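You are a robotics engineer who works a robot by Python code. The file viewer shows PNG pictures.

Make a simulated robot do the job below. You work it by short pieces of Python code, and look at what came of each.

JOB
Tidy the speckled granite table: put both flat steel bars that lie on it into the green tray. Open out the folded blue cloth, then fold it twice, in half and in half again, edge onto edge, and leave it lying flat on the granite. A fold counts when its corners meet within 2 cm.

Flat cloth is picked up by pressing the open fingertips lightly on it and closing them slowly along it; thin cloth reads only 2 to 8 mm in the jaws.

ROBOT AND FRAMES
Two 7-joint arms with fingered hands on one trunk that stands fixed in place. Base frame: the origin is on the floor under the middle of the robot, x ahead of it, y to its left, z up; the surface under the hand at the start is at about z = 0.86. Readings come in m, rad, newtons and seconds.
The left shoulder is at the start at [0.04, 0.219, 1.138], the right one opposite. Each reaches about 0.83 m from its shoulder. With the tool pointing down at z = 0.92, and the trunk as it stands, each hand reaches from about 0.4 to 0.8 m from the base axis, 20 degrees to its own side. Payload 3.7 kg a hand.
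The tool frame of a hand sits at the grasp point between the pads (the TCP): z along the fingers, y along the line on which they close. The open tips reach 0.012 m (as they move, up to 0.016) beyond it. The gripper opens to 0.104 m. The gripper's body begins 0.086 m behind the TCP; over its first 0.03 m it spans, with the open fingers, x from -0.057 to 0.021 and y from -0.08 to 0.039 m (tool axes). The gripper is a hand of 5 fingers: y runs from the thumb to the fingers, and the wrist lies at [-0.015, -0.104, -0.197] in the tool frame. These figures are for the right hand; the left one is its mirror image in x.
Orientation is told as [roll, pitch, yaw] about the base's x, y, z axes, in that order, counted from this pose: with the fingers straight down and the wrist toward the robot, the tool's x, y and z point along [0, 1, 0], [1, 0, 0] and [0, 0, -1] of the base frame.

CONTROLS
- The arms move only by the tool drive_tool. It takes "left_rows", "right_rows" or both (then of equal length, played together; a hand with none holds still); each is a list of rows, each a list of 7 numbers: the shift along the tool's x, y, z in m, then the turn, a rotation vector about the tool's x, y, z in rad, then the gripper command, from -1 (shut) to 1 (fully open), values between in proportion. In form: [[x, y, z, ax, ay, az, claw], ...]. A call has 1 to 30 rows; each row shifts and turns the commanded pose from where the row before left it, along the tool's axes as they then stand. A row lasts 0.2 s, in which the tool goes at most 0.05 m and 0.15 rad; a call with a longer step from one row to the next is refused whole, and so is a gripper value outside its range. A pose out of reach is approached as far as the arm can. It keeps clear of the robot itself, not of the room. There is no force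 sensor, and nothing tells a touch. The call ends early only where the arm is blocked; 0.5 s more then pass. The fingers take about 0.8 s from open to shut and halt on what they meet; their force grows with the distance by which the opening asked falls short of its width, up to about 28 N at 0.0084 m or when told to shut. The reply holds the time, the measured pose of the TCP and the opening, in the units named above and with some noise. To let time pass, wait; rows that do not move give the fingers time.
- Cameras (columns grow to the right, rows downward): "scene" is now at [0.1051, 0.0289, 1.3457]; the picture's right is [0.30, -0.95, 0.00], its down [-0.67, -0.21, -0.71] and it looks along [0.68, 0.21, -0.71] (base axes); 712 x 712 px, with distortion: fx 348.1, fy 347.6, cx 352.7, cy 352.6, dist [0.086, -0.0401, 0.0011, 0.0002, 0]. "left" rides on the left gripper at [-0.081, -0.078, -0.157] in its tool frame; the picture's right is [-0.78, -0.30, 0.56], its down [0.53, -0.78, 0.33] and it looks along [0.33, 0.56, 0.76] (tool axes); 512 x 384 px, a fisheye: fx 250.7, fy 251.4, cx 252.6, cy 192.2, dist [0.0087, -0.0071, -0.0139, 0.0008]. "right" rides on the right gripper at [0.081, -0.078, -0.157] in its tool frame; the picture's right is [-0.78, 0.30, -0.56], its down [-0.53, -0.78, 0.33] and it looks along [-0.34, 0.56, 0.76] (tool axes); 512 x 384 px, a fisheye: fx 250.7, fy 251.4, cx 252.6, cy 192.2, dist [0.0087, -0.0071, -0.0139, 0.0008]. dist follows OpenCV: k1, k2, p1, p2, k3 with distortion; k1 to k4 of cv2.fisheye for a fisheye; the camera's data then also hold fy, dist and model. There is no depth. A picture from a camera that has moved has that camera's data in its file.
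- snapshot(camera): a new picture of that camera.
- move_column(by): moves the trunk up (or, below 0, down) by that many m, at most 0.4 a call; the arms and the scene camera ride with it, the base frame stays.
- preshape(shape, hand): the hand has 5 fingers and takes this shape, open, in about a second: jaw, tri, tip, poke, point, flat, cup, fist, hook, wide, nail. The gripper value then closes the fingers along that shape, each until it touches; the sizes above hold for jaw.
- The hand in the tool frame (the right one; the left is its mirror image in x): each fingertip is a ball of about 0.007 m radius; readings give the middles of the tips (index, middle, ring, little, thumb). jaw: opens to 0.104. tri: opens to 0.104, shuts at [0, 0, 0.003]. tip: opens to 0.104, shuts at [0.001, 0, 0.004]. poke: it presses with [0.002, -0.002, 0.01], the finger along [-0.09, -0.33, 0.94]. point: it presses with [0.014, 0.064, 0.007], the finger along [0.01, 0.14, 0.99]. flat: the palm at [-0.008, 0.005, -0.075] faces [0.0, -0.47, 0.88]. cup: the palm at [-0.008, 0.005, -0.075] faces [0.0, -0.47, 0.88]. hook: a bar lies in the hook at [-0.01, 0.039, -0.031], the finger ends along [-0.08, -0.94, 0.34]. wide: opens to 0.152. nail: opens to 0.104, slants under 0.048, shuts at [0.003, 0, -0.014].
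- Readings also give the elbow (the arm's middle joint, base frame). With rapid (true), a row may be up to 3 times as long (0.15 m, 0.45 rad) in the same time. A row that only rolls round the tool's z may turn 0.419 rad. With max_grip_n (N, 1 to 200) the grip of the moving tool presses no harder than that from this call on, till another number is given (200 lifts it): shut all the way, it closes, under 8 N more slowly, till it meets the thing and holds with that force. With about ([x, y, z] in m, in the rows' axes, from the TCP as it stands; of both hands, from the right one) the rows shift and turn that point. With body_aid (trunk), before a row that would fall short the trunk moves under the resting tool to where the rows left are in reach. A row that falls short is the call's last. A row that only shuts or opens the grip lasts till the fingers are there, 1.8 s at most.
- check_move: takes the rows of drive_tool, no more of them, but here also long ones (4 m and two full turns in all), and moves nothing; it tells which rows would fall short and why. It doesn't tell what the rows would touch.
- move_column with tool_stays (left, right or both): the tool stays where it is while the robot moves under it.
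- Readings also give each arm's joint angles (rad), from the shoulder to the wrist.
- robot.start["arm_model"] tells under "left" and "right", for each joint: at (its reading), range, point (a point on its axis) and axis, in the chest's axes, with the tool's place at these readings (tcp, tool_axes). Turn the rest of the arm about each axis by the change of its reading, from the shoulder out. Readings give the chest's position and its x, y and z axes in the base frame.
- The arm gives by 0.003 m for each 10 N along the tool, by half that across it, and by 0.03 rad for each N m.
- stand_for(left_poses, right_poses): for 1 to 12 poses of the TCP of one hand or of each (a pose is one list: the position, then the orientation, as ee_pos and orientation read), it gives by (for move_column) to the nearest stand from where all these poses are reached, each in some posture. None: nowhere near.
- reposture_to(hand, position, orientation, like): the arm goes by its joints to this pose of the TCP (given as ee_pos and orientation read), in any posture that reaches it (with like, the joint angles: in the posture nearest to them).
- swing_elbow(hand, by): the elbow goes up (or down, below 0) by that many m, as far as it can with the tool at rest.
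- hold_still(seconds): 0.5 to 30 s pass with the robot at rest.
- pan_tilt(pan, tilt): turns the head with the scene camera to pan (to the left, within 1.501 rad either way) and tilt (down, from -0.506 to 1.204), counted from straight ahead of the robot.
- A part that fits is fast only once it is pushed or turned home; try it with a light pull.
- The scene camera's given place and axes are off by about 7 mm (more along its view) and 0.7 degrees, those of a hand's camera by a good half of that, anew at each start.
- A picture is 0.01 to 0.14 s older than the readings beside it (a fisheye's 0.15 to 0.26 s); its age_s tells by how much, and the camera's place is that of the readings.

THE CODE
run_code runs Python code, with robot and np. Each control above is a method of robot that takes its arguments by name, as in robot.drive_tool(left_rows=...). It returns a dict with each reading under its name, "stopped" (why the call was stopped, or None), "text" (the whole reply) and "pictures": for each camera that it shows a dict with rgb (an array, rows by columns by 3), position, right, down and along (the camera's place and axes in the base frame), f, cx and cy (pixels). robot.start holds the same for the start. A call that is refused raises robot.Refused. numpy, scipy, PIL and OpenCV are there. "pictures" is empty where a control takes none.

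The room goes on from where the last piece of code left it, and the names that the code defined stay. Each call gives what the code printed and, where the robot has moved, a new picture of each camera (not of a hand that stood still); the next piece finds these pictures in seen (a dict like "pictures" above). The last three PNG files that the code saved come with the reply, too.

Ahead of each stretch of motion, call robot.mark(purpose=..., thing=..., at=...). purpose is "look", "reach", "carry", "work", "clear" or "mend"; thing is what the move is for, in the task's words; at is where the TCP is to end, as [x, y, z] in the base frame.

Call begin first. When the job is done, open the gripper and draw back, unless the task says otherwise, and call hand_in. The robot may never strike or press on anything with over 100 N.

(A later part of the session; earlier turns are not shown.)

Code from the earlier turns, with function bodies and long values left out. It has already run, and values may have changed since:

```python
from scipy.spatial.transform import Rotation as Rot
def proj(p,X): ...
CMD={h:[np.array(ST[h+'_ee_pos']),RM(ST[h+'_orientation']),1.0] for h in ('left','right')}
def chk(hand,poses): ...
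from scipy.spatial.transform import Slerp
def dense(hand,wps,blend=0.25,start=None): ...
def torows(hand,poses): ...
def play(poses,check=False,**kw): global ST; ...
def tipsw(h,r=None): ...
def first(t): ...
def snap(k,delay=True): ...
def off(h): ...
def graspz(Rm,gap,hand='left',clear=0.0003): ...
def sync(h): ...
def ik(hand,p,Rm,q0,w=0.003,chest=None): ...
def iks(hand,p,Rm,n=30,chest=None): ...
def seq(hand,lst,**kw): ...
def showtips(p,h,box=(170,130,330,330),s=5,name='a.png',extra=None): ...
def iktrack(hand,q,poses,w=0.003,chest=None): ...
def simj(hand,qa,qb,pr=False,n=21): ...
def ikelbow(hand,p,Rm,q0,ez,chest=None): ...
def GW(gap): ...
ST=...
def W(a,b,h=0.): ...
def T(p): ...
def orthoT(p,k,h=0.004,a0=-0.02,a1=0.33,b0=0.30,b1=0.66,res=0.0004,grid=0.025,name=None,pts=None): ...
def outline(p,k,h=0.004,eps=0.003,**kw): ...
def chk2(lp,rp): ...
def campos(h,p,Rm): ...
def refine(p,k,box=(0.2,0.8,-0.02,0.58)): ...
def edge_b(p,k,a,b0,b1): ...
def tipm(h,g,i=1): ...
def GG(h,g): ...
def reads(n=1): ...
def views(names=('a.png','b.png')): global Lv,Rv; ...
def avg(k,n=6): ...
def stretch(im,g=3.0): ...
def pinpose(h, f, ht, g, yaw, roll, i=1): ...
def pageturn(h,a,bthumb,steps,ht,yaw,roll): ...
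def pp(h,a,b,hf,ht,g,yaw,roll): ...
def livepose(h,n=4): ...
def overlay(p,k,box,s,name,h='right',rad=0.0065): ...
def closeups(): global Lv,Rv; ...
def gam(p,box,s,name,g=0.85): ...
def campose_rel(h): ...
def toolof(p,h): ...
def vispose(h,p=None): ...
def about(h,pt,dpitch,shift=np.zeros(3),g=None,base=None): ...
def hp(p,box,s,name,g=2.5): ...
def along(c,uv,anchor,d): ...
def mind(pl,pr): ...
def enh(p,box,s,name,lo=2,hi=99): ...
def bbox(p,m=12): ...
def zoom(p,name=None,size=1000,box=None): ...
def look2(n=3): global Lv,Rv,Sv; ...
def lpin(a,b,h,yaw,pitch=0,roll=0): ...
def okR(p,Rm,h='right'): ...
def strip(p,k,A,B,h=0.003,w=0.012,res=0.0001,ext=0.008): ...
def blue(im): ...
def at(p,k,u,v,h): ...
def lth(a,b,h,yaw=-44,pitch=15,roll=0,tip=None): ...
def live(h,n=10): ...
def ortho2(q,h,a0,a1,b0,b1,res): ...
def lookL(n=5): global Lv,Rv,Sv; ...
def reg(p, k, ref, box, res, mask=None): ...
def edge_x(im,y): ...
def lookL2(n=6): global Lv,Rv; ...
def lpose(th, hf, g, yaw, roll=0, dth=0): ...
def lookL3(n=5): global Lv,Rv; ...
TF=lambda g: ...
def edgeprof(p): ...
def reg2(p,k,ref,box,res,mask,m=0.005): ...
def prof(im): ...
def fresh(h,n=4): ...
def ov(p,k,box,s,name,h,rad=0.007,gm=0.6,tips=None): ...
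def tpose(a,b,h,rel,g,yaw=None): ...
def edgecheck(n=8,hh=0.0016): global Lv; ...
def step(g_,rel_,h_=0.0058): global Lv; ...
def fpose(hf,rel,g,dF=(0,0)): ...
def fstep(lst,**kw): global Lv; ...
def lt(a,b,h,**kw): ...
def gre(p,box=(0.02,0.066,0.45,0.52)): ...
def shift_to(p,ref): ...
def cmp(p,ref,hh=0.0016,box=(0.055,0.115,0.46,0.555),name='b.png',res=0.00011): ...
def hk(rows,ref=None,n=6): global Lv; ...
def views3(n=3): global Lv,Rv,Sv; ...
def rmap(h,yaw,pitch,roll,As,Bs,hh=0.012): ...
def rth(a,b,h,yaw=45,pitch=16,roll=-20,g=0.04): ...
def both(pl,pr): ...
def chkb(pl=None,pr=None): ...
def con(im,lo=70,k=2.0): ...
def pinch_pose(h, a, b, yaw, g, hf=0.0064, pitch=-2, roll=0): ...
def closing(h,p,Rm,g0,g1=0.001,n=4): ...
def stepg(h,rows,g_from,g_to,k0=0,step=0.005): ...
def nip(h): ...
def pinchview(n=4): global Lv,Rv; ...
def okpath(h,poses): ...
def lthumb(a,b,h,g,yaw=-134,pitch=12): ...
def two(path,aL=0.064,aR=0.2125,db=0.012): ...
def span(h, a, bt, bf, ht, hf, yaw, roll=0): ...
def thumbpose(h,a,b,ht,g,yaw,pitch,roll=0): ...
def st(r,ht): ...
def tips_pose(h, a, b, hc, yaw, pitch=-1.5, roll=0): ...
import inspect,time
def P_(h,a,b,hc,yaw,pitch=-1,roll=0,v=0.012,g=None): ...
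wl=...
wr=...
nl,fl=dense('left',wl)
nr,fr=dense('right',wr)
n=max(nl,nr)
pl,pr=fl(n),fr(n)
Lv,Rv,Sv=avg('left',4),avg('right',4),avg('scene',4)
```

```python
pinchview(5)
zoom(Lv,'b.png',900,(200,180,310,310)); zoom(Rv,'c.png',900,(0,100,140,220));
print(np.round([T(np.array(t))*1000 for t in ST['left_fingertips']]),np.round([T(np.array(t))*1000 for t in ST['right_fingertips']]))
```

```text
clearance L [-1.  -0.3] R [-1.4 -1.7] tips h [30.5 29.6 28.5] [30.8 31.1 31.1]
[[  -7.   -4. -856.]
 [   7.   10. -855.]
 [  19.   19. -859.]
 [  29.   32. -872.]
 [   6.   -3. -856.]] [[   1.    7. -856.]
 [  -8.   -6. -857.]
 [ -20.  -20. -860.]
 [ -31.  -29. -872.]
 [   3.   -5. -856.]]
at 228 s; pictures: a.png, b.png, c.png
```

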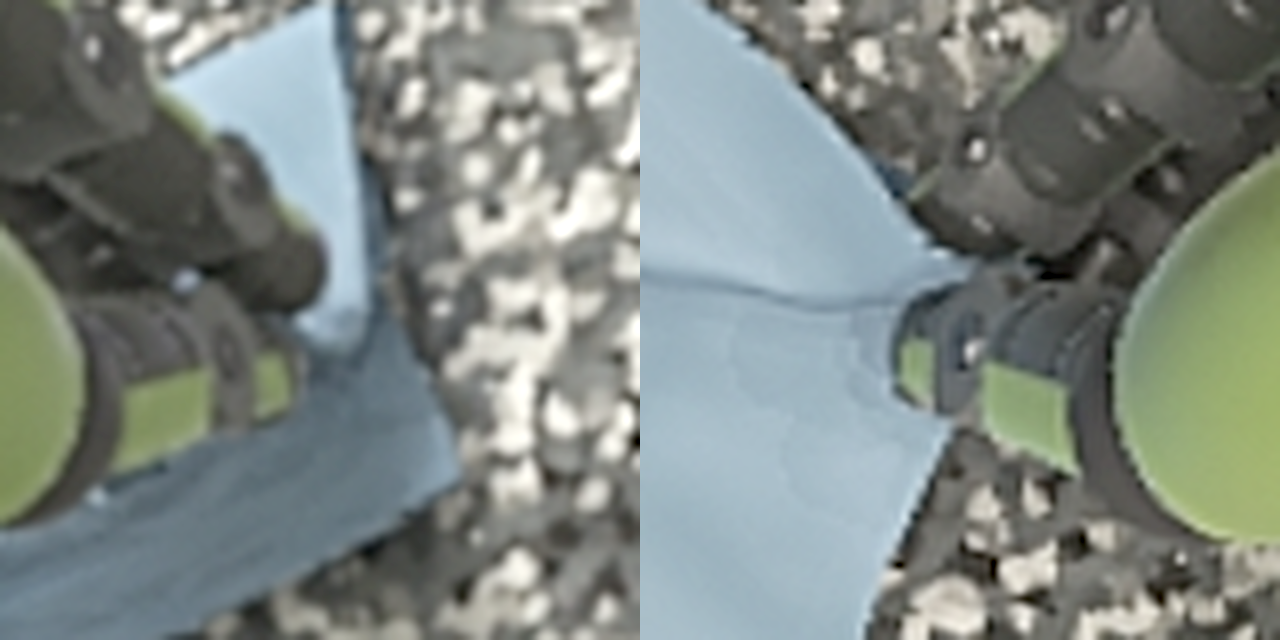

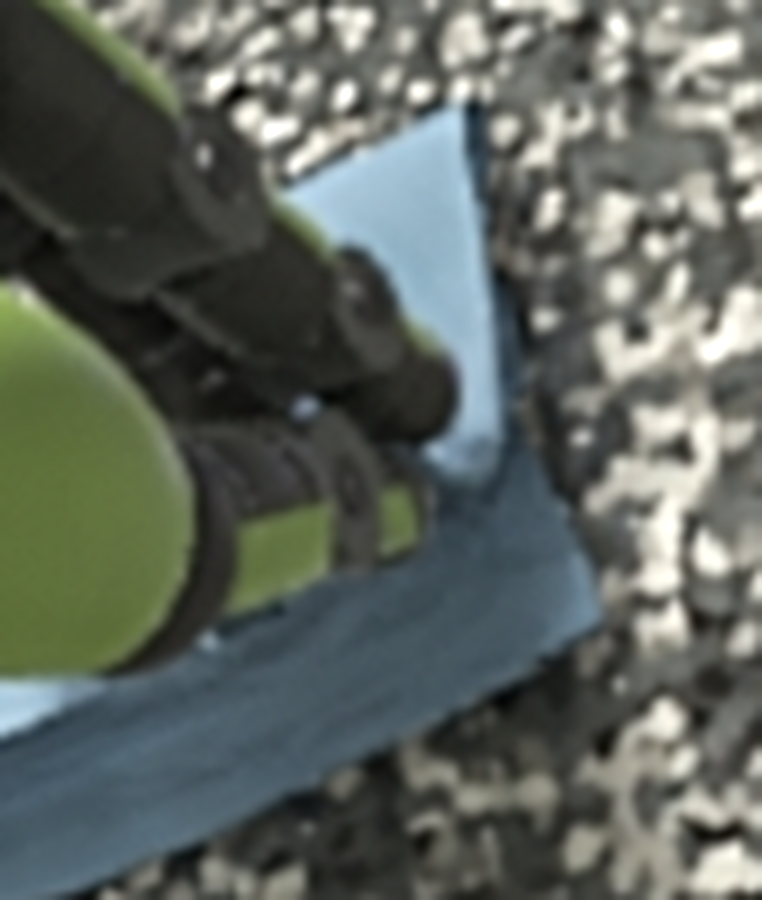

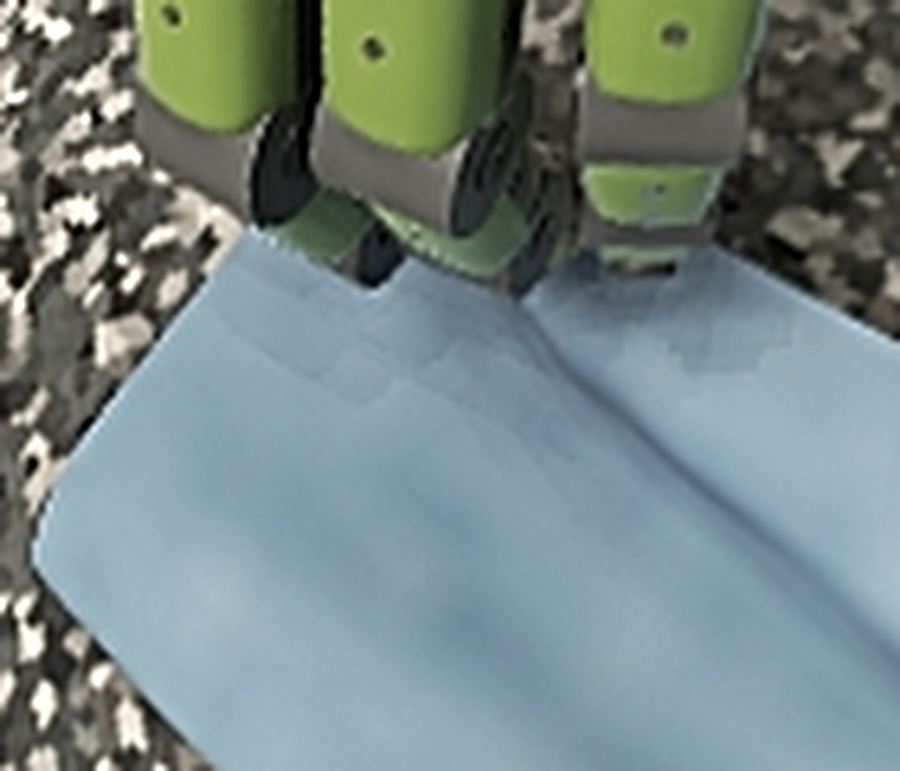

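```python
def lerp_rows(A,B,n):
    sl=Slerp([0,1],Rot.from_matrix([A[1],B[1]]))
    return [(A[0]+(B[0]-A[0])*k/n,sl(k/n).as_matrix(),A[2]+(B[2]-A[2])*k/n) for k in range(1,n+1)]
gl,gr=CMD['left'][2],CMD['right'][2]
L1=tips_pose('left',0.052,0.557,0.0185,-136,8,0)+(gl,); R1=tips_pose('right',0.223,0.549,0.021,43,-2,-2)+(gr,)
L2=span('left',0.052,0.581,0.551,0.019,0.0185,-136); R2=span('right',0.223,0.543,0.573,0.0205,0.0215,43,-2)
pl=lerp_rows(CMD['left'],L1,3)+lerp_rows(L1,L2,3); pr=lerp_rows(CMD['right'],R1,3)+lerp_rows(R1,R2,3)
print(chkb(pl,pr),mind(pl,pr),[round(x[2],3) for x in pl],[round(x[2],3) for x in pr])
robot.mark(purpose='work',thing='blue cloth, first fold',at=[float(v) for v in pr[-1][0]])
play({'left':pl,'right':pr})
views3(3)
```

```text
True 0.12339453143456301 [-0.993, -0.993, -0.993, -0.929, -0.864, -0.799] [-0.981, -0.981, -0.981, -0.889, -0.797, -0.706]
left pos [0.4385, 0.3633, 0.8828] err mm [2.6 0.9 1.5] rot [ 0.007 -0.002 -0.003] gap 0.0145 q [1.492, 0.967, -1.623, 1.187, 2.129, -1.815, -2.121] elbow [0.2358, 0.4709, 1.1168]
right pos [0.5527, 0.2354, 0.8849] err mm [ 0.3 -0.4  2.5] rot [0.007 0.    0.001] gap 0.0167 q [1.491, -0.244, -1.672, 0.906, -1.92, 0.789, -2.571] elbow [0.3446, -0.1236, 1.1094]
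stopped None clock 229.6 chest [0.0039, 0.0028, 1.1328]
at 230 s; pictures: scene, right, left, a.png, b.png, c.png
```

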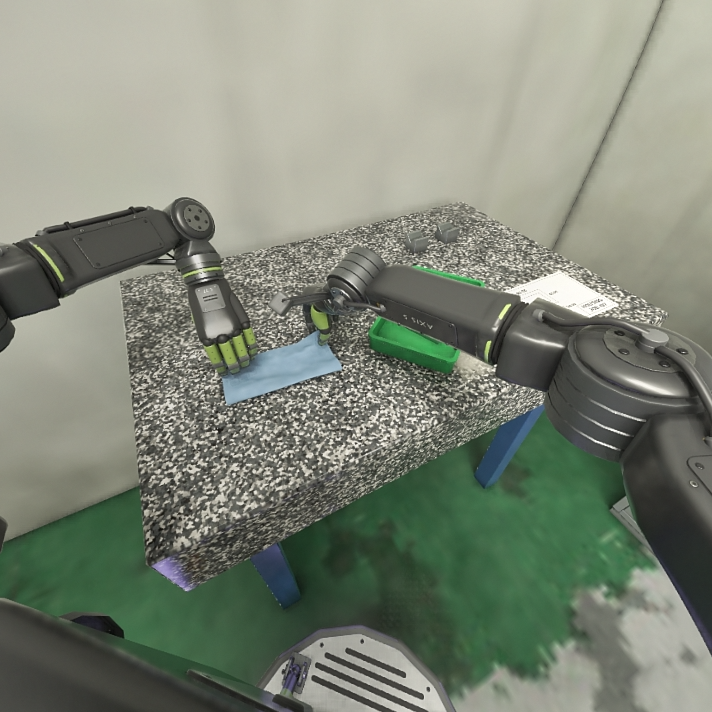

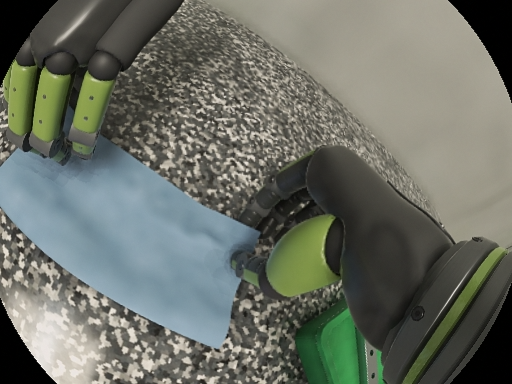

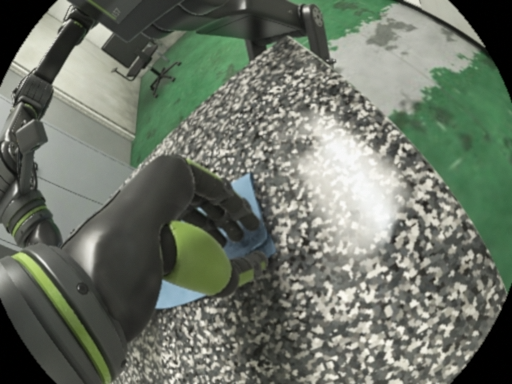

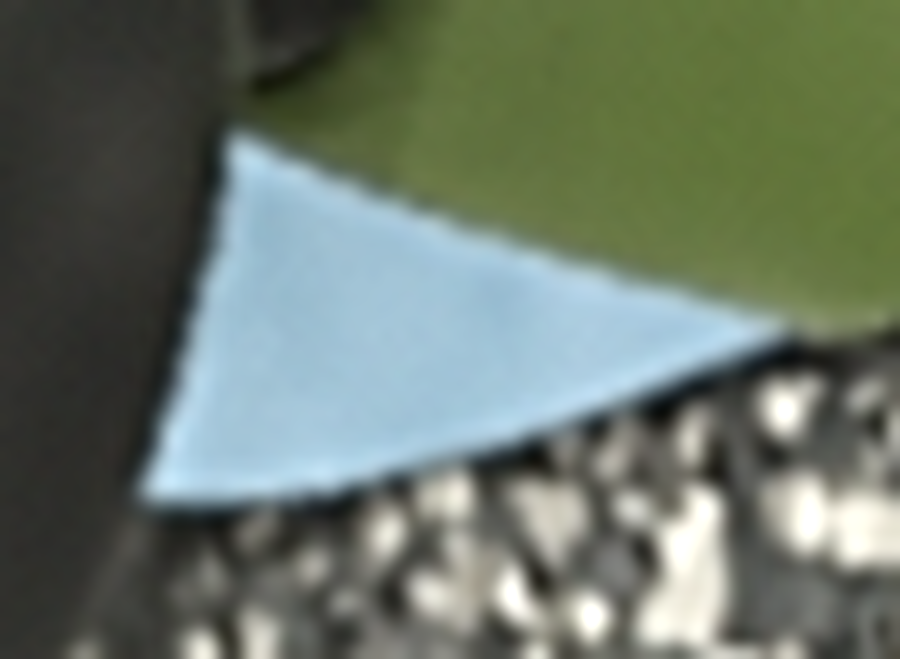

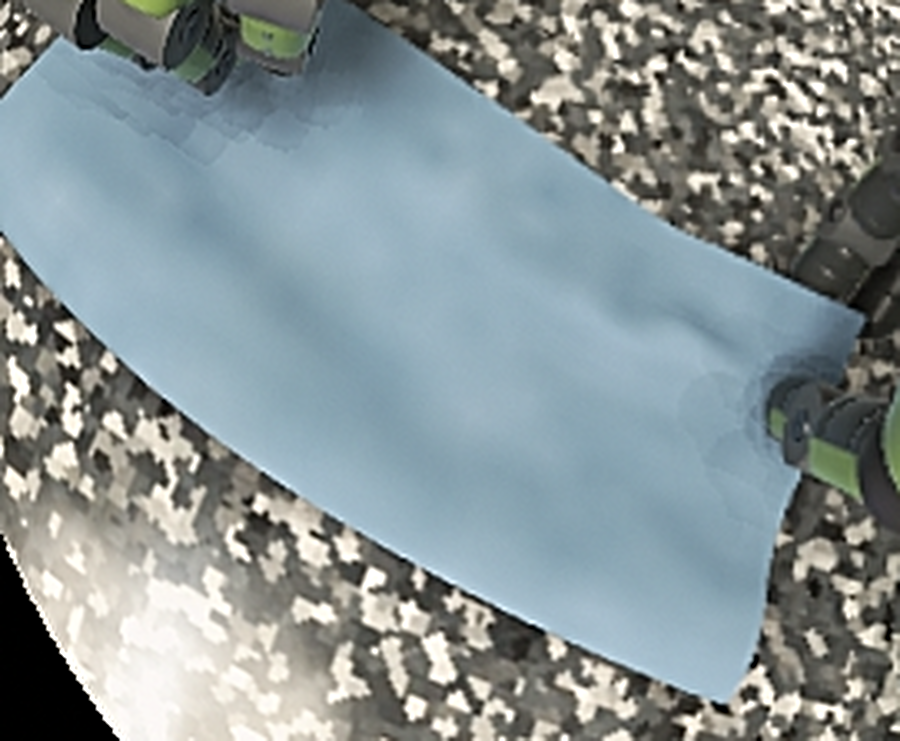

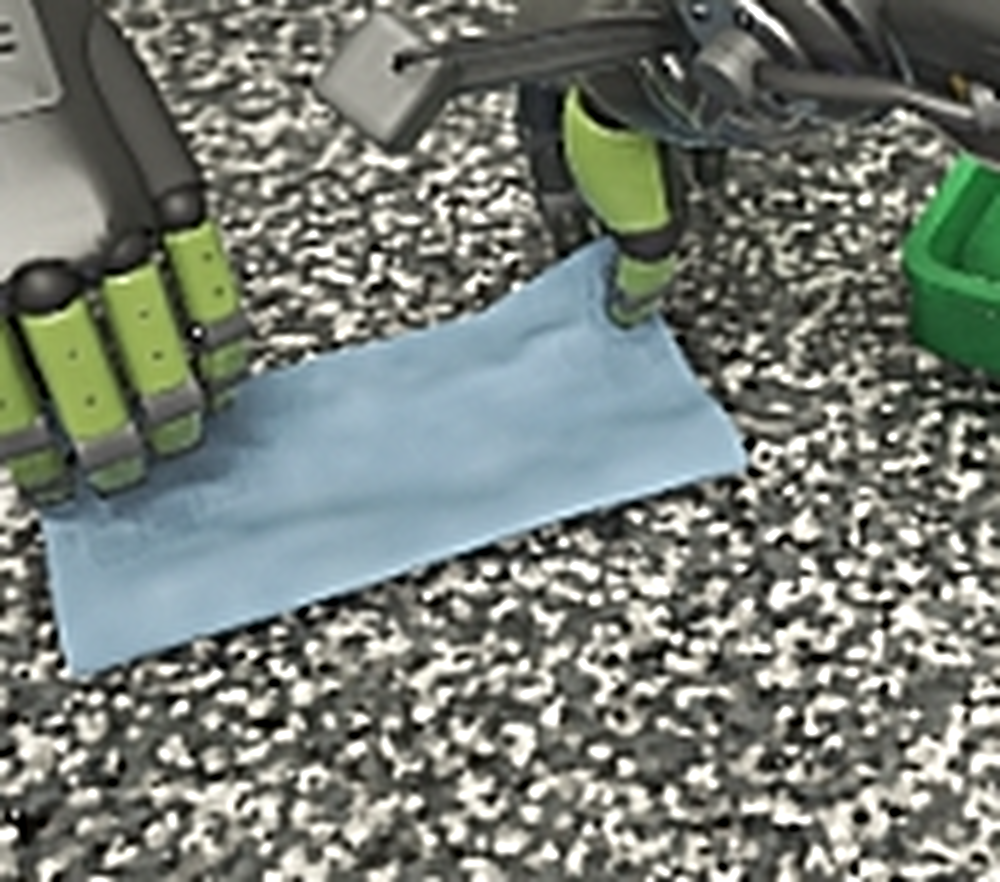

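```python
pinchview(5)
Sv=avg('scene',4)
zoom(Lv,'b.png',900,(200,165,310,290)); 
orthoT(Rv,'right',0.004,0.0,0.275,0.43,0.62,0.0003,name='c.png')
for h in ('left','right'): print(np.round(live(h,3)[0],1))
```

```text
clearance L [18.8 19.8] R [17.7 20.1] tips h [17.8 18.1 19.1] [21.9 22.6 20.1]
[[ 44.8 550.2  17.8]
 [ 61.8 550.1  18.1]
 [ 77.6 550.7  21.5]
 [ 94.2 548.   34.5]
 [ 51.5 581.7  19.1]]
[[217.9 572.7  21.9]
 [235.7 572.8  22.6]
 [252.7 571.5  24.3]
 [266.8 572.6  36.1]
 [222.6 542.1  20.1]]
at 230 s; pictures: a.png, b.png, c.png
```

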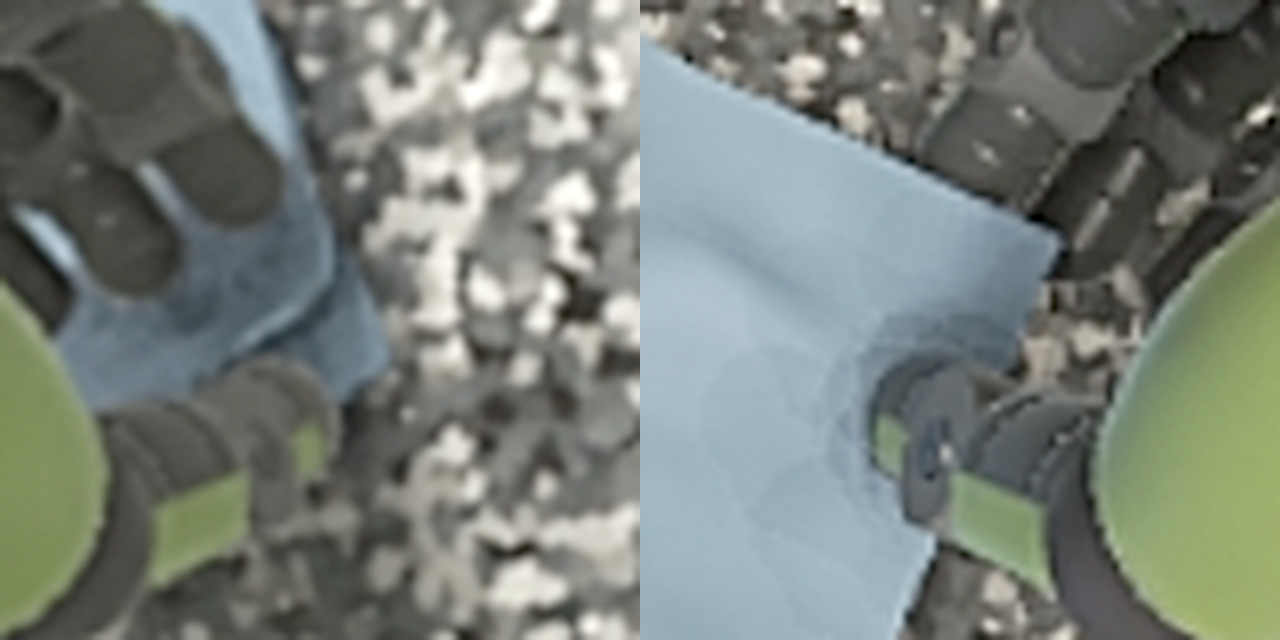

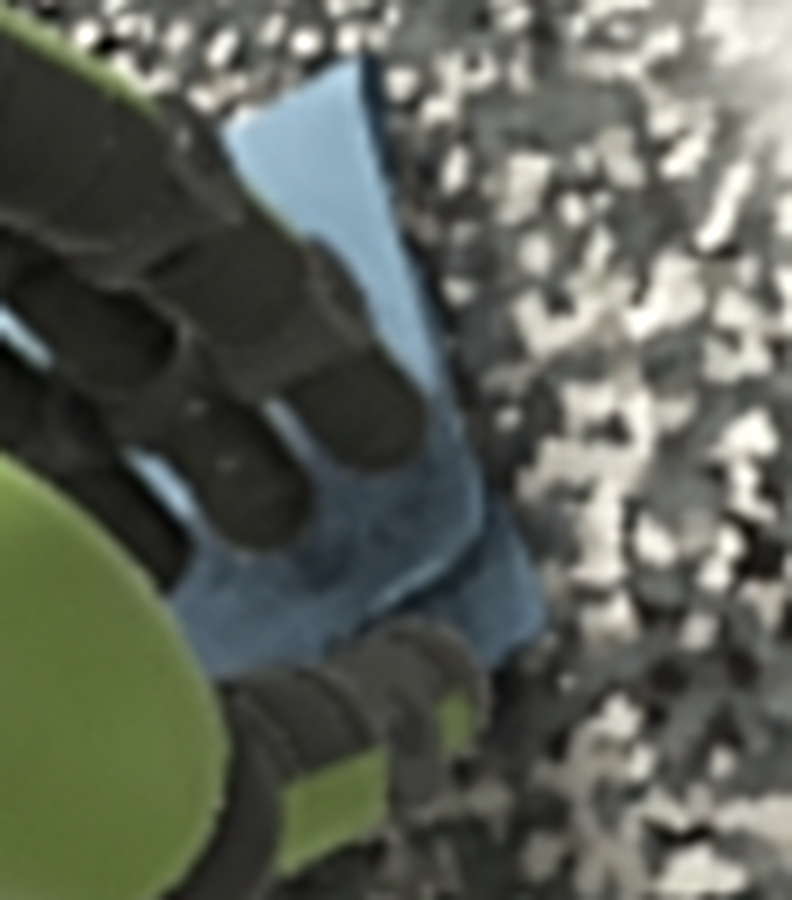

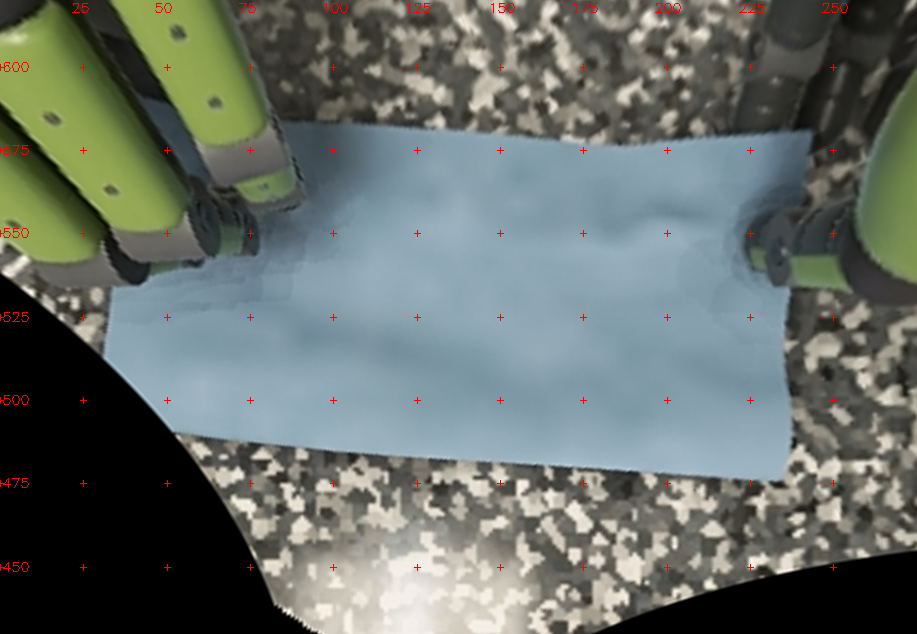

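```python
L3=span('left',0.052,0.603,0.566,0.020,0.0185,-136); L4=span('left',0.052,0.606,0.569,0.014,0.0110,-136); L5=span('left',0.052,0.606,0.569,0.060,0.057,-136)
R3=span('right',0.224,0.559,0.596,0.021,0.025,44,-2); R4=span('right',0.224,0.563,0.600,0.0175,0.023,44,-2); R5=span('right',0.226,0.555,0.592,0.060,0.068,44,-2)
pl=lerp_rows(CMD['left'],L3,3)+lerp_rows(L3,L4,2)+[L4]+lerp_rows(L4,L5,3); pr=lerp_rows(CMD['right'],R3,3)+lerp_rows(R3,R4,2)+[R4]+lerp_rows(R4,R5,3)
print(chkb(pl,pr),mind(pl,pr))
```

```text
True 0.12466140616745498
at 230 s; pictures: scene
```

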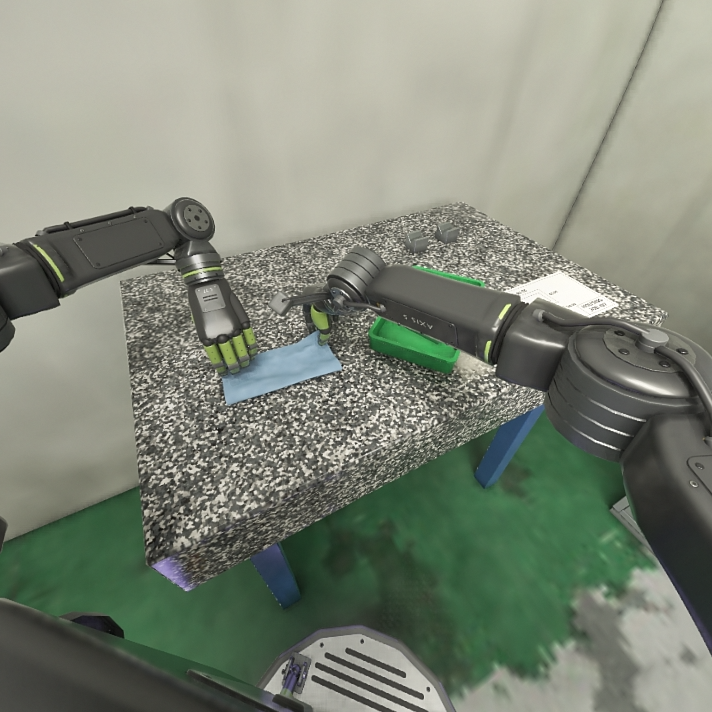

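```python
robot.mark(purpose='work',thing='blue cloth, first fold: smooth the corners down',at=[float(v) for v in R4[0]])
play({'left':pl,'right':pr})
time.sleep(0.5); Lv,Rv,Sv=avg('left',5),avg('right',5),avg('scene',5)
for p,k in ((Lv,'left'),(Rv,'right'),(Sv,'scene')):
    orthoT(p,k,0.004,0.0,0.275,0.43,0.62,0.0003,name={'left':'a.png','right':'b.png','scene':'c.png'}[k])
```

```text
left pos [0.4522, 0.3795, 0.9234] err mm [1.3 2.  2.4] rot [-0.003 -0.004 -0.003] gap 0.0226 q [1.55, 0.967, -1.58, 1.162, 2.073, -1.869, -2.112] elbow [0.2382, 0.4703, 1.1355]
right pos [0.5656, 0.2425, 0.9277] err mm [ 1.  -1.6  2.4] rot [ 0.007  0.002 -0.002] gap 0.023 q [1.527, -0.169, -1.676, 1.044, -2.087, 0.67, -2.403] elbow [0.3518, -0.1453, 1.1282]
stopped None clock 231.9 chest [0.0037, 0.0031, 1.1403]
at 232 s; pictures: scene, right, left, a.png, b.png, c.png
```

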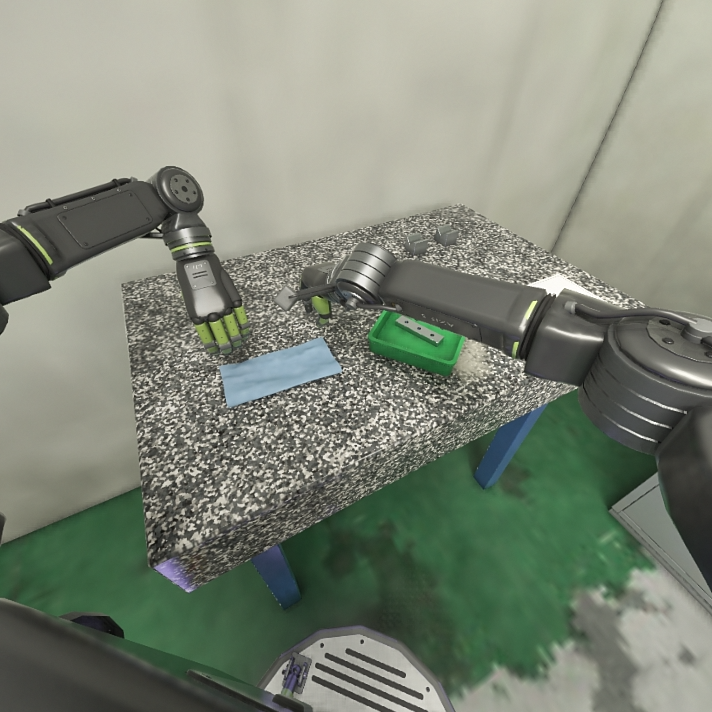

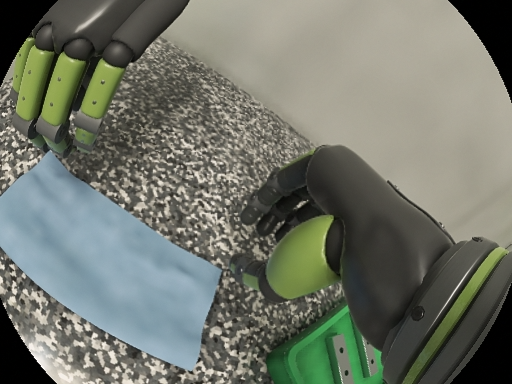

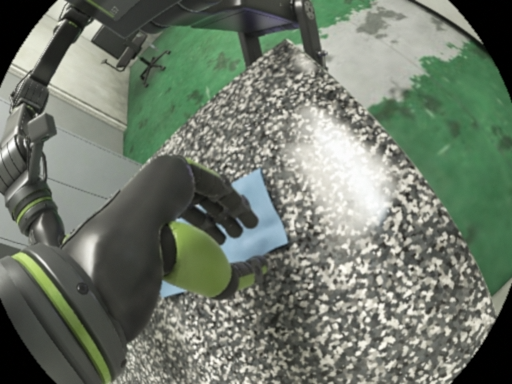

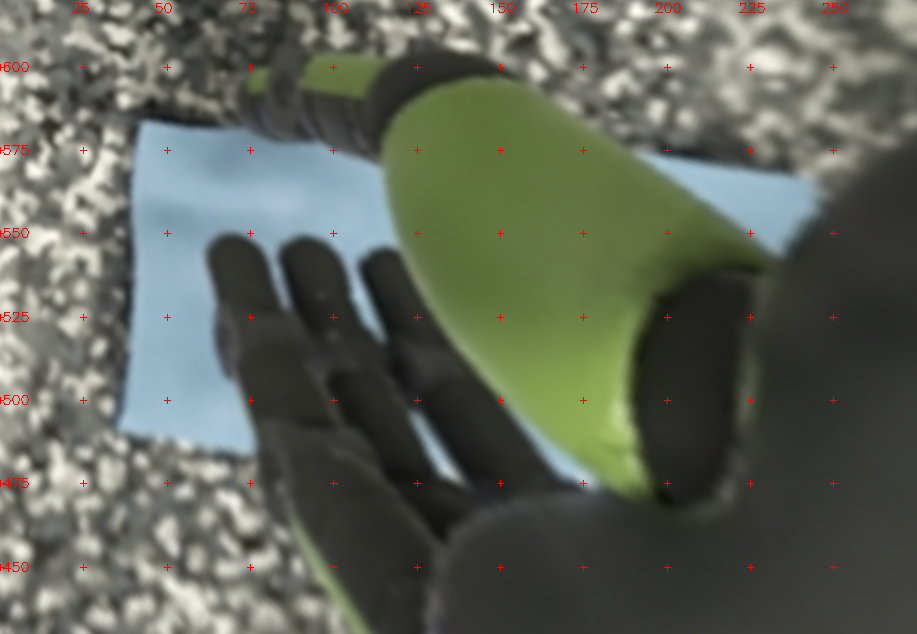

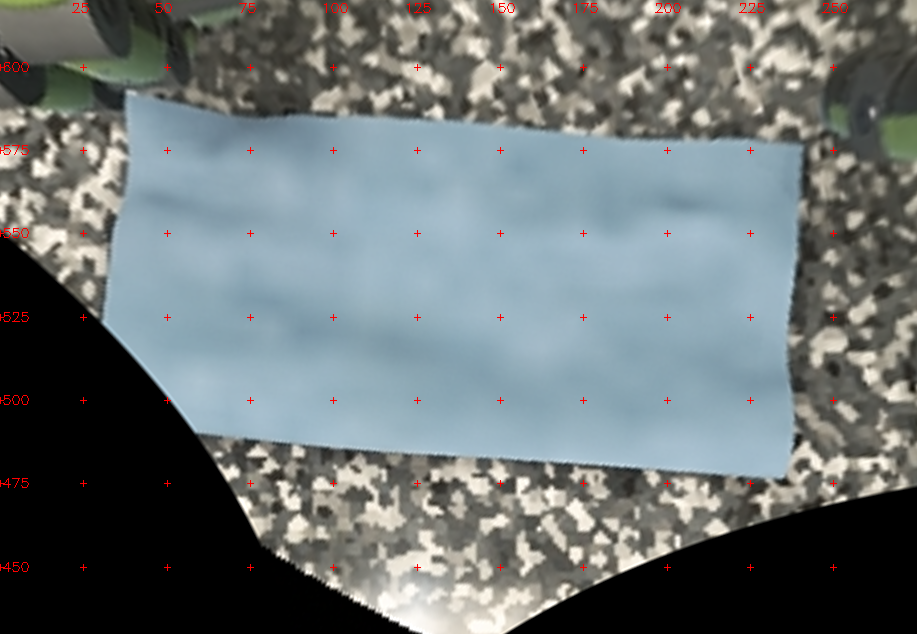

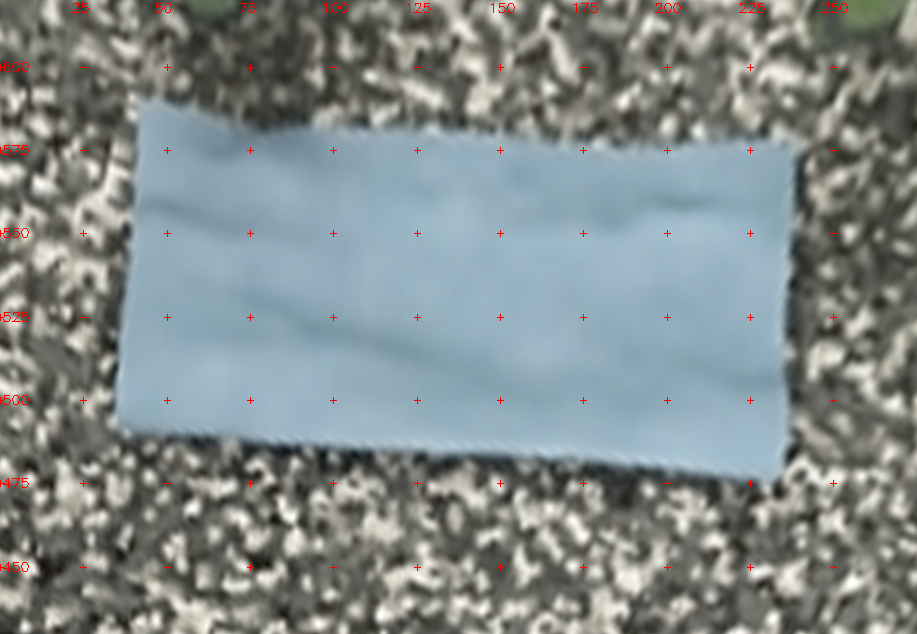

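```python
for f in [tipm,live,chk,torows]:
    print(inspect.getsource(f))
for g in (0.0,0.04,0.07,0.10,0.13):
    print(g,np.round([tipm('left',g,i)*1000 for i in range(5)]).tolist())
orthoT(Sv,'scene',0.0,-0.12,0.40,0.26,0.64,0.0005,name='a.png');
def rk(h,a,b,hc,yaw,pt,rl=0,via=None):
    return okpath(h,(via or [])+[tips_pose(h,a,b,hc,yaw,pt,rl)])[0]
for a in (0.05,0.10,0.15,0.20):
    print(a,[(pt,rk('left',a,0.31,-0.01,-135,pt,0,[tips_pose('left',a,0.42,0.06,-135,0)])) for pt in (10,0,-15,-25,-35,-45)])
```

```text
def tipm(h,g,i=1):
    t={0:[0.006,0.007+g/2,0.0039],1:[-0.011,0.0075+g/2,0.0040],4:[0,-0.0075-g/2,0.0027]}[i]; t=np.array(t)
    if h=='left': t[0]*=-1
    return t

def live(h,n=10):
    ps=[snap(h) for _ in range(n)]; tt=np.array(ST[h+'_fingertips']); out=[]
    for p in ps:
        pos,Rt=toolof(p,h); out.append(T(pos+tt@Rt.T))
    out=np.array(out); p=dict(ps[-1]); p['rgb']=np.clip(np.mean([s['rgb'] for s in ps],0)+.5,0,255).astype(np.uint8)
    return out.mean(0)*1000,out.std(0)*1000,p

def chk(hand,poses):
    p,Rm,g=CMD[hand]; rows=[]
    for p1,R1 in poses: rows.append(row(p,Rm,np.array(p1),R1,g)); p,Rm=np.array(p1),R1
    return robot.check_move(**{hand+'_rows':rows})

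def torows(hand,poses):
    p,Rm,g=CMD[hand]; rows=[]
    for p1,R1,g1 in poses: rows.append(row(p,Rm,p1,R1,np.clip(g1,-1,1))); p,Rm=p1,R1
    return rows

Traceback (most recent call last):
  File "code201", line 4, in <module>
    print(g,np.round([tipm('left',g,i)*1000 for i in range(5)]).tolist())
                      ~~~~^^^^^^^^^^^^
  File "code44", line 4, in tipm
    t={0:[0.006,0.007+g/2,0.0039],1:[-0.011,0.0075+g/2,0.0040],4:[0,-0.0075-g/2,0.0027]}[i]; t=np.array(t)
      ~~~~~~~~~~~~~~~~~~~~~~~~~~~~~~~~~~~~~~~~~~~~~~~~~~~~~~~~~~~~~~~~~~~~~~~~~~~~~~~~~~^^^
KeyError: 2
at 232 s; pictures: none, as the robot has not moved
```

```python
print(ST['left_shape'],ST['right_shape'],np.round(np.array(ST['left_fingertips'])*1000).tolist())
orthoT(Sv,'scene',0.0,-0.12,0.40,0.26,0.64,0.0005,name='a.png');
def rk(h,a,b,hc,yaw,pt,rl=0,via=None):
    return okpath(h,(via or [])+[tips_pose(h,a,b,hc,yaw,pt,rl)])[0]
for a in (0.05,0.10,0.15,0.20):
    print(a,[(pt,rk('left',a,0.31,-0.01,-135,pt,0,[tips_pose('left',a,0.42,0.06,-135,0)])) for pt in (10,0,-15,-25,-35,-45)])
for a in (0.15,0.20,0.25):
    print('R',a,[(pt,rk('right',a,0.31,0.0,45,pt,0,[tips_pose('right',0.25,0.42,0.08,45,0)])) for pt in (0,15,30,45,60)])
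```

```text
wide jaw [[-5.0, 18.0, 4.0], [10.0, 18.0, 4.0], [27.0, 18.0, 1.0], [43.0, 22.0, -12.0], [-0.0, -19.0, 3.0]]
0.05 [(10, True), (0, True), (-15, True), (-25, True), (-35, False), (-45, False)]
0.1 [(10, True), (0, True), (-15, True), (-25, True), (-35, True), (-45, True)]
0.15 [(10, True), (0, True), (-15, True), (-25, True), (-35, True), (-45, True)]
0.2 [(10, False), (0, False), (-15, False), (-25, False), (-35, False), (-45, False)]
R 0.15 [(0, True), (15, True), (30, False), (45, False), (60, False)]
R 0.2 [(0, True), (15, True), (30, False), (45, False), (60, False)]
R 0.25 [(0, True), (15, True), (30, True), (45, False), (60, False)]
at 232 s; pictures: scene, a.png
```

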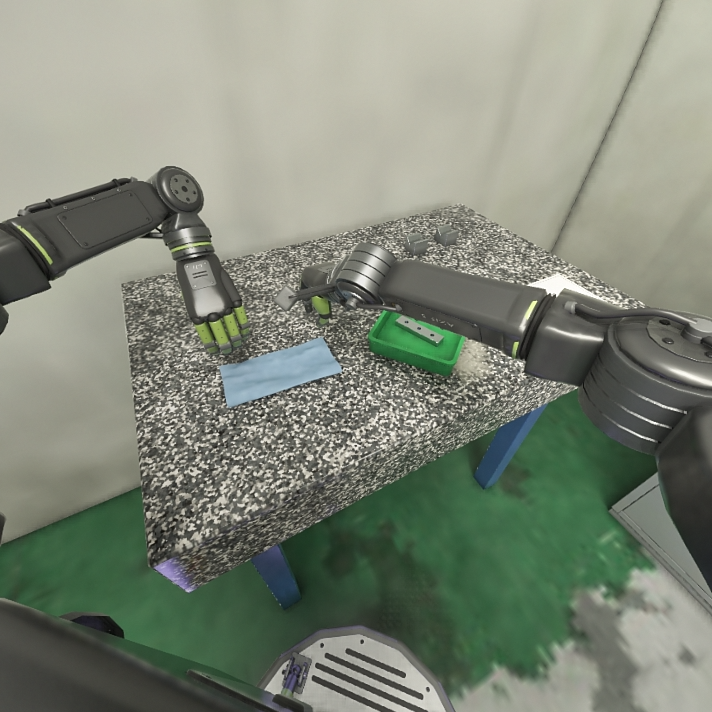

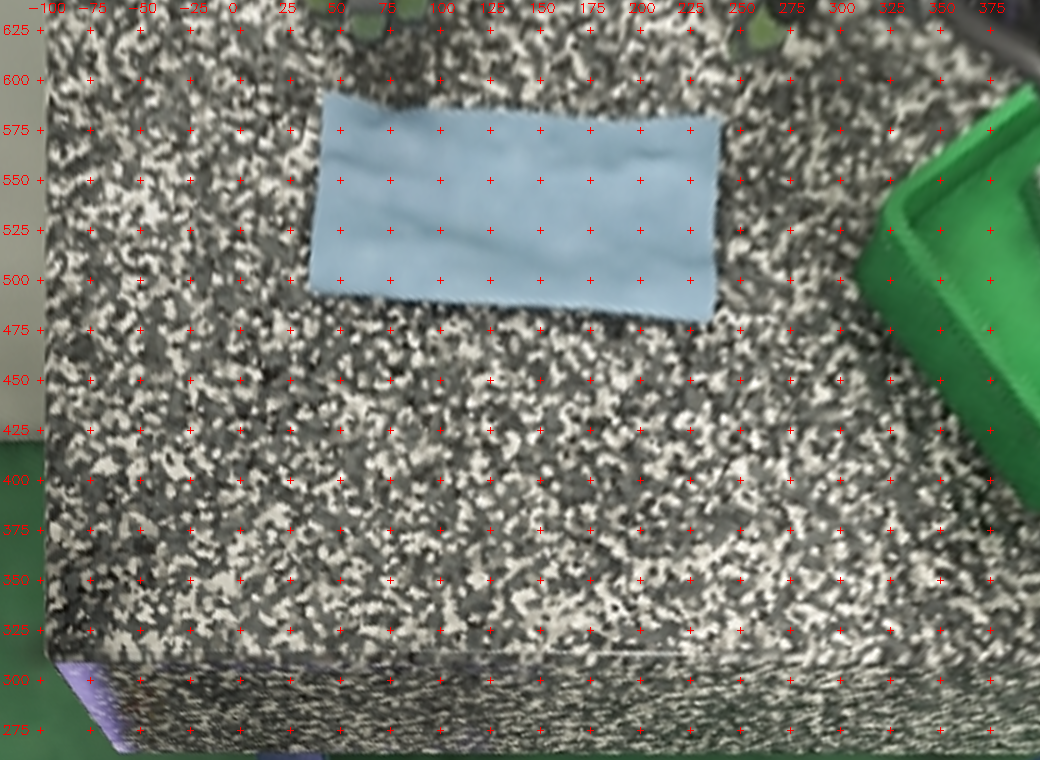

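```python
def camat(h,p,Rm):
    s=-1 if h=='left' else 1
    q=dict(Rv if h=='right' else Lv)
    ax={'right':([-0.78,0.30,-0.56],[-0.53,-0.78,0.33],[-0.34,0.56,0.76]),'left':([-0.78,-0.30,0.56],[0.53,-0.78,0.33],[0.33,0.56,0.76])}[h]
    q['position']=p+Rm@np.array([0.081*s,-0.078,-0.157]); q['right'],q['down'],q['along']=[Rm@np.array(v) for v in ax]
    return q
tgt=W(0.165,0.30,-0.003); res=[]
for a in (0.30,0.34,0.38):
  for b in (0.20,0.24,0.28,0.33):
    for hc in (0.0,0.03,0.06):
      if b>0.26 and hc<0.05: continue
      for yw in (45,60,75,90):
        for pt in (0,15,30,45):
          for rl in (0,-15,-30):
            p,Rm=tips_pose('right',a,b,hc,yw,pt,rl); q=camat('right',p,Rm); uv=proj(q,tgt)[0]
            if np.hypot(uv[0]-253,uv[1]-192)<235 and 25<uv[1]<360 and uv[0]<235:
                c=T(q['position']); d=c-T(tgt); res.append((np.degrees(np.arctan2(d[2],np.hypot(d[0],d[1]))),np.linalg.norm(d),a,b,hc,yw,pt,rl,uv.round(),c.round(3)))
res.sort(key=lambda r:r[0]); print(len(res))
out=0; t0=time.time()
import random
cand=[r for r in res if r[0]<40]; print(len(cand)); random.seed(1); random.shuffle(cand)
good=[]
for r in cand[:90]:
    if rk('right',*r[2:8],via=[tips_pose('right',0.28,0.40,0.10,45,5)]): good.append(r)
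for r in sorted(good,key=lambda r:r[0]): print(np.round(r[0]),np.round(r[1],2),r[2:])
print(time.time()-t0)
```

```text
1085
841
10.0 0.35 (0.34, 0.2, 0.0, 75, 45, 0, array([167., 138.]), array([0.354, 0.013, 0.056]))
10.0 0.39 (0.38, 0.24, 0.0, 90, 45, -15, array([181., 156.]), array([0.481, 0.087, 0.067]))
11.0 0.37 (0.38, 0.24, 0.0, 75, 45, -15, array([147., 145.]), array([0.438, 0.066, 0.067]))
12.0 0.33 (0.3, 0.2, 0.0, 60, 45, -15, array([173., 162.]), array([0.311, 0.017, 0.067]))
13.0 0.4 (0.38, 0.2, 0.03, 90, 45, 0, array([171., 158.]), array([0.442, 0.023, 0.086]))
14.0 0.31 (0.3, 0.24, 0.0, 60, 45, -30, array([170., 182.]), array([0.357, 0.066, 0.07 ]))
14.0 0.38 (0.38, 0.24, 0.03, 90, 45, 0, array([153., 151.]), array([0.442, 0.063, 0.086]))
14.0 0.38 (0.34, 0.2, 0.03, 90, 45, 0, array([185., 172.]), array([0.402, 0.023, 0.086]))
14.0 0.29 (0.34, 0.24, 0.0, 45, 45, -15, array([ 99., 143.]), array([0.304, 0.06 , 0.067]))
16.0 0.37 (0.38, 0.24, 0.03, 75, 45, -15, array([139., 164.]), array([0.438, 0.066, 0.097]))
16.0 0.36 (0.34, 0.24, 0.03, 75, 45, -30, array([176., 197.]), array([0.44 , 0.087, 0.1  ]))
17.0 0.35 (0.3, 0.2, 0.03, 60, 45, -30, array([185., 202.]), array([0.357, 0.026, 0.1  ]))
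17.0 0.3 (0.34, 0.2, 0.03, 45, 45, 0, array([ 91., 133.]), array([0.259, 0.031, 0.086]))
17.0 0.33 (0.3, 0.24, 0.03, 90, 45, -15, array([200., 199.]), array([0.401, 0.087, 0.097]))
18.0 0.33 (0.3, 0.24, 0.03, 75, 45, -30, array([193., 207.]), array([0.4  , 0.087, 0.1  ]))
18.0 0.37 (0.34, 0.2, 0.0, 90, 30, -15, array([229., 142.]), array([0.424, 0.064, 0.111]))
19.0 0.36 (0.38, 0.28, 0.06, 90, 45, 0, array([122., 161.]), array([0.442, 0.103, 0.116]))
19.0 0.36 (0.38, 0.24, 0.06, 75, 45, 0, array([110., 155.]), array([0.394, 0.053, 0.116]))
20.0 0.36 (0.38, 0.2, 0.06, 60, 45, 0, array([ 94., 145.]), array([0.346, 0.016, 0.116]))
20.0 0.33 (0.38, 0.24, 0.0, 60, 30, -15, array([118., 114.]), array([0.385, 0.08 , 0.111]))
20.0 0.38 (0.34, 0.24, 0.06, 90, 45, -30, array([204., 220.]), array([0.476, 0.118, 0.13 ]))
20.0 0.34 (0.3, 0.2, 0.06, 75, 45, 0, array([162., 191.]), array([0.314, 0.013, 0.116]))
21.0 0.33 (0.34, 0.28, 0.06, 90, 45, 0, array([133., 177.]), array([0.402, 0.103, 0.116]))
21.0 0.37 (0.34, 0.28, 0.06, 90, 45, -30, array([179., 219.]), array([0.476, 0.158, 0.13 ]))
21.0 0.36 (0.3, 0.2, 0.06, 75, 45, -15, array([185., 210.]), array([0.358, 0.026, 0.127]))
21.0 0.32 (0.3, 0.24, 0.0, 90, 30, -15, array([221., 154.]), array([0.384, 0.104, 0.111]))
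21.0 0.33 (0.38, 0.24, 0.06, 60, 45, 0, array([ 75., 146.]), array([0.346, 0.056, 0.116]))
22.0 0.32 (0.3, 0.2, 0.06, 60, 45, 0, array([135., 181.]), array([0.266, 0.016, 0.116]))
22.0 0.36 (0.38, 0.24, 0.06, 45, 45, -30, array([ 88., 207.]), array([0.39 , 0.057, 0.13 ]))
22.0 0.36 (0.34, 0.24, 0.06, 60, 45, -30, array([141., 215.]), array([0.397, 0.066, 0.13 ]))
22.0 0.39 (0.38, 0.24, 0.03, 90, 30, -15, array([187., 143.]), array([0.464, 0.104, 0.141]))
23.0 0.3 (0.3, 0.2, 0.0, 45, 30, -15, array([150., 134.]), array([0.264, 0.044, 0.111]))
23.0 0.33 (0.3, 0.24, 0.06, 75, 45, -15, array([165., 211.]), array([0.358, 0.066, 0.127]))
23.0 0.33 (0.34, 0.33, 0.06, 90, 45, -15, array([122., 195.]), array([0.441, 0.177, 0.127]))
23.0 0.34 (0.38, 0.33, 0.06, 60, 45, -30, array([ 71., 213.]), array([0.437, 0.156, 0.13 ]))
24.0 0.32 (0.3, 0.2, 0.06, 45, 45, -15, array([127., 199.]), array([0.264, 0.02 , 0.127]))
24.0 0.33 (0.3, 0.24, 0.06, 60, 45, -30, array([161., 227.]), array([0.357, 0.066, 0.13 ]))
24.0 0.25 (0.34, 0.24, 0.0, 45, 30, 0, array([97., 95.]), array([0.259, 0.092, 0.098]))
24.0 0.32 (0.3, 0.24, 0.03, 90, 30, 0, array([198., 158.]), array([0.347, 0.078, 0.128]))
25.0 0.34 (0.38, 0.24, 0.03, 60, 30, -15, array([113., 135.]), array([0.385, 0.08 , 0.141]))
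25.0 0.31 (0.38, 0.2, 0.03, 45, 30, 0, array([80., 94.]), array([0.299, 0.052, 0.128]))
25.0 0.42 (0.38, 0.2, 0.06, 75, 30, -30, array([188., 175.]), array([0.468, 0.068, 0.174]))
25.0 0.31 (0.3, 0.24, 0.06, 45, 45, -30, array([135., 229.]), array([0.31 , 0.057, 0.13 ]))
25.0 0.31 (0.34, 0.24, 0.06, 45, 45, -15, array([ 85., 192.]), array([0.304, 0.06 , 0.127]))
25.0 0.31 (0.34, 0.28, 0.06, 60, 45, -15, array([ 94., 196.]), array([0.351, 0.097, 0.127]))
26.0 0.34 (0.34, 0.24, 0.03, 60, 30, -30, array([150., 174.]), array([0.391, 0.09 , 0.144]))
26.0 0.26 (0.3, 0.24, 0.0, 45, 30, -15, array([133., 144.]), array([0.264, 0.084, 0.111]))
26.0 0.3 (0.34, 0.33, 0.06, 60, 45, -30, array([ 86., 226.]), array([0.397, 0.156, 0.13 ]))
27.0 0.3 (0.3, 0.2, 0.0, 75, 15, 0, array([223., 105.]), array([0.289, 0.058, 0.133]))
27.0 0.36 (0.3, 0.2, 0.06, 90, 30, 0, array([206., 177.]), array([0.347, 0.038, 0.158]))
27.0 0.36 (0.38, 0.24, 0.06, 75, 30, 0, array([128., 127.]), array([0.384, 0.071, 0.158]))
27.0 0.38 (0.38, 0.24, 0.06, 75, 30, -15, array([145., 155.]), array([0.426, 0.086, 0.171]))
28.0 0.29 (0.34, 0.24, 0.0, 75, 15, 0, array([182.,  83.]), array([0.329, 0.098, 0.133]))
28.0 0.32 (0.3, 0.24, 0.03, 60, 30, -30, array([171., 185.]), array([0.351, 0.09 , 0.144]))
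28.0 0.34 (0.34, 0.2, 0.06, 60, 30, 0, array([130., 136.]), array([0.3  , 0.036, 0.158]))
29.0 0.31 (0.34, 0.24, 0.0, 75, 15, -15, array([182., 105.]), array([0.369, 0.116, 0.148]))
29.0 0.25 (0.3, 0.33, 0.06, 75, 45, 0, array([ 88., 192.]), array([0.314, 0.143, 0.116]))
29.0 0.37 (0.3, 0.2, 0.06, 75, 30, -30, array([219., 197.]), array([0.388, 0.068, 0.174]))
29.0 0.33 (0.34, 0.28, 0.06, 90, 30, 0, array([150., 151.]), array([0.387, 0.118, 0.158]))
29.0 0.24 (0.34, 0.28, 0.06, 45, 45, 0, array([ 43., 173.]), array([0.259, 0.111, 0.116]))
30.0 0.35 (0.34, 0.24, 0.06, 75, 30, -15, array([160., 170.]), array([0.386, 0.086, 0.171]))
32.0 0.3 (0.3, 0.28, 0.06, 90, 30, 0, array([161., 173.]), array([0.347, 0.118, 0.158]))
32.0 0.33 (0.3, 0.24, 0.06, 60, 30, -30, array([169., 206.]), array([0.351, 0.09 , 0.174]))
33.0 0.25 (0.3, 0.24, 0.0, 60, 15, 0, array([169., 102.]), array([0.252, 0.106, 0.133]))
33.0 0.32 (0.3, 0.28, 0.06, 75, 30, -30, array([172., 210.]), array([0.388, 0.148, 0.174]))
33.0 0.33 (0.34, 0.24, 0.03, 75, 15, -15, array([176., 125.]), array([0.369, 0.116, 0.178]))
33.0 0.28 (0.3, 0.24, 0.0, 45, 15, -30, array([144., 154.]), array([0.31 , 0.118, 0.151]))
35.0 0.38 (0.38, 0.24, 0.06, 60, 15, -30, array([137., 160.]), array([0.421, 0.124, 0.211]))
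35.0 0.31 (0.34, 0.28, 0.06, 45, 30, -30, array([ 98., 217.]), array([0.35 , 0.122, 0.174]))
35.0 0.31 (0.34, 0.33, 0.06, 60, 30, -30, array([ 95., 218.]), array([0.391, 0.18 , 0.174]))
37.0 0.32 (0.3, 0.24, 0.06, 90, 15, 0, array([203., 151.]), array([0.326, 0.1  , 0.193]))
37.0 0.32 (0.38, 0.24, 0.06, 60, 15, 0, array([105.,  98.]), array([0.332, 0.106, 0.193]))
37.0 0.27 (0.3, 0.2, 0.0, 60, 0, 0, array([206.,  71.]), array([0.242, 0.103, 0.159]))
38.0 0.3 (0.3, 0.24, 0.03, 45, 15, -30, array([146., 176.]), array([0.31 , 0.118, 0.181]))
39.0 0.25 (0.3, 0.33, 0.06, 75, 30, 0, array([ 99., 176.]), array([0.304, 0.161, 0.158]))
39.0 0.34 (0.34, 0.24, 0.06, 45, 15, -30, array([124., 186.]), array([0.35 , 0.118, 0.211]))
24.586829662322998
at 232 s; pictures: scene
```

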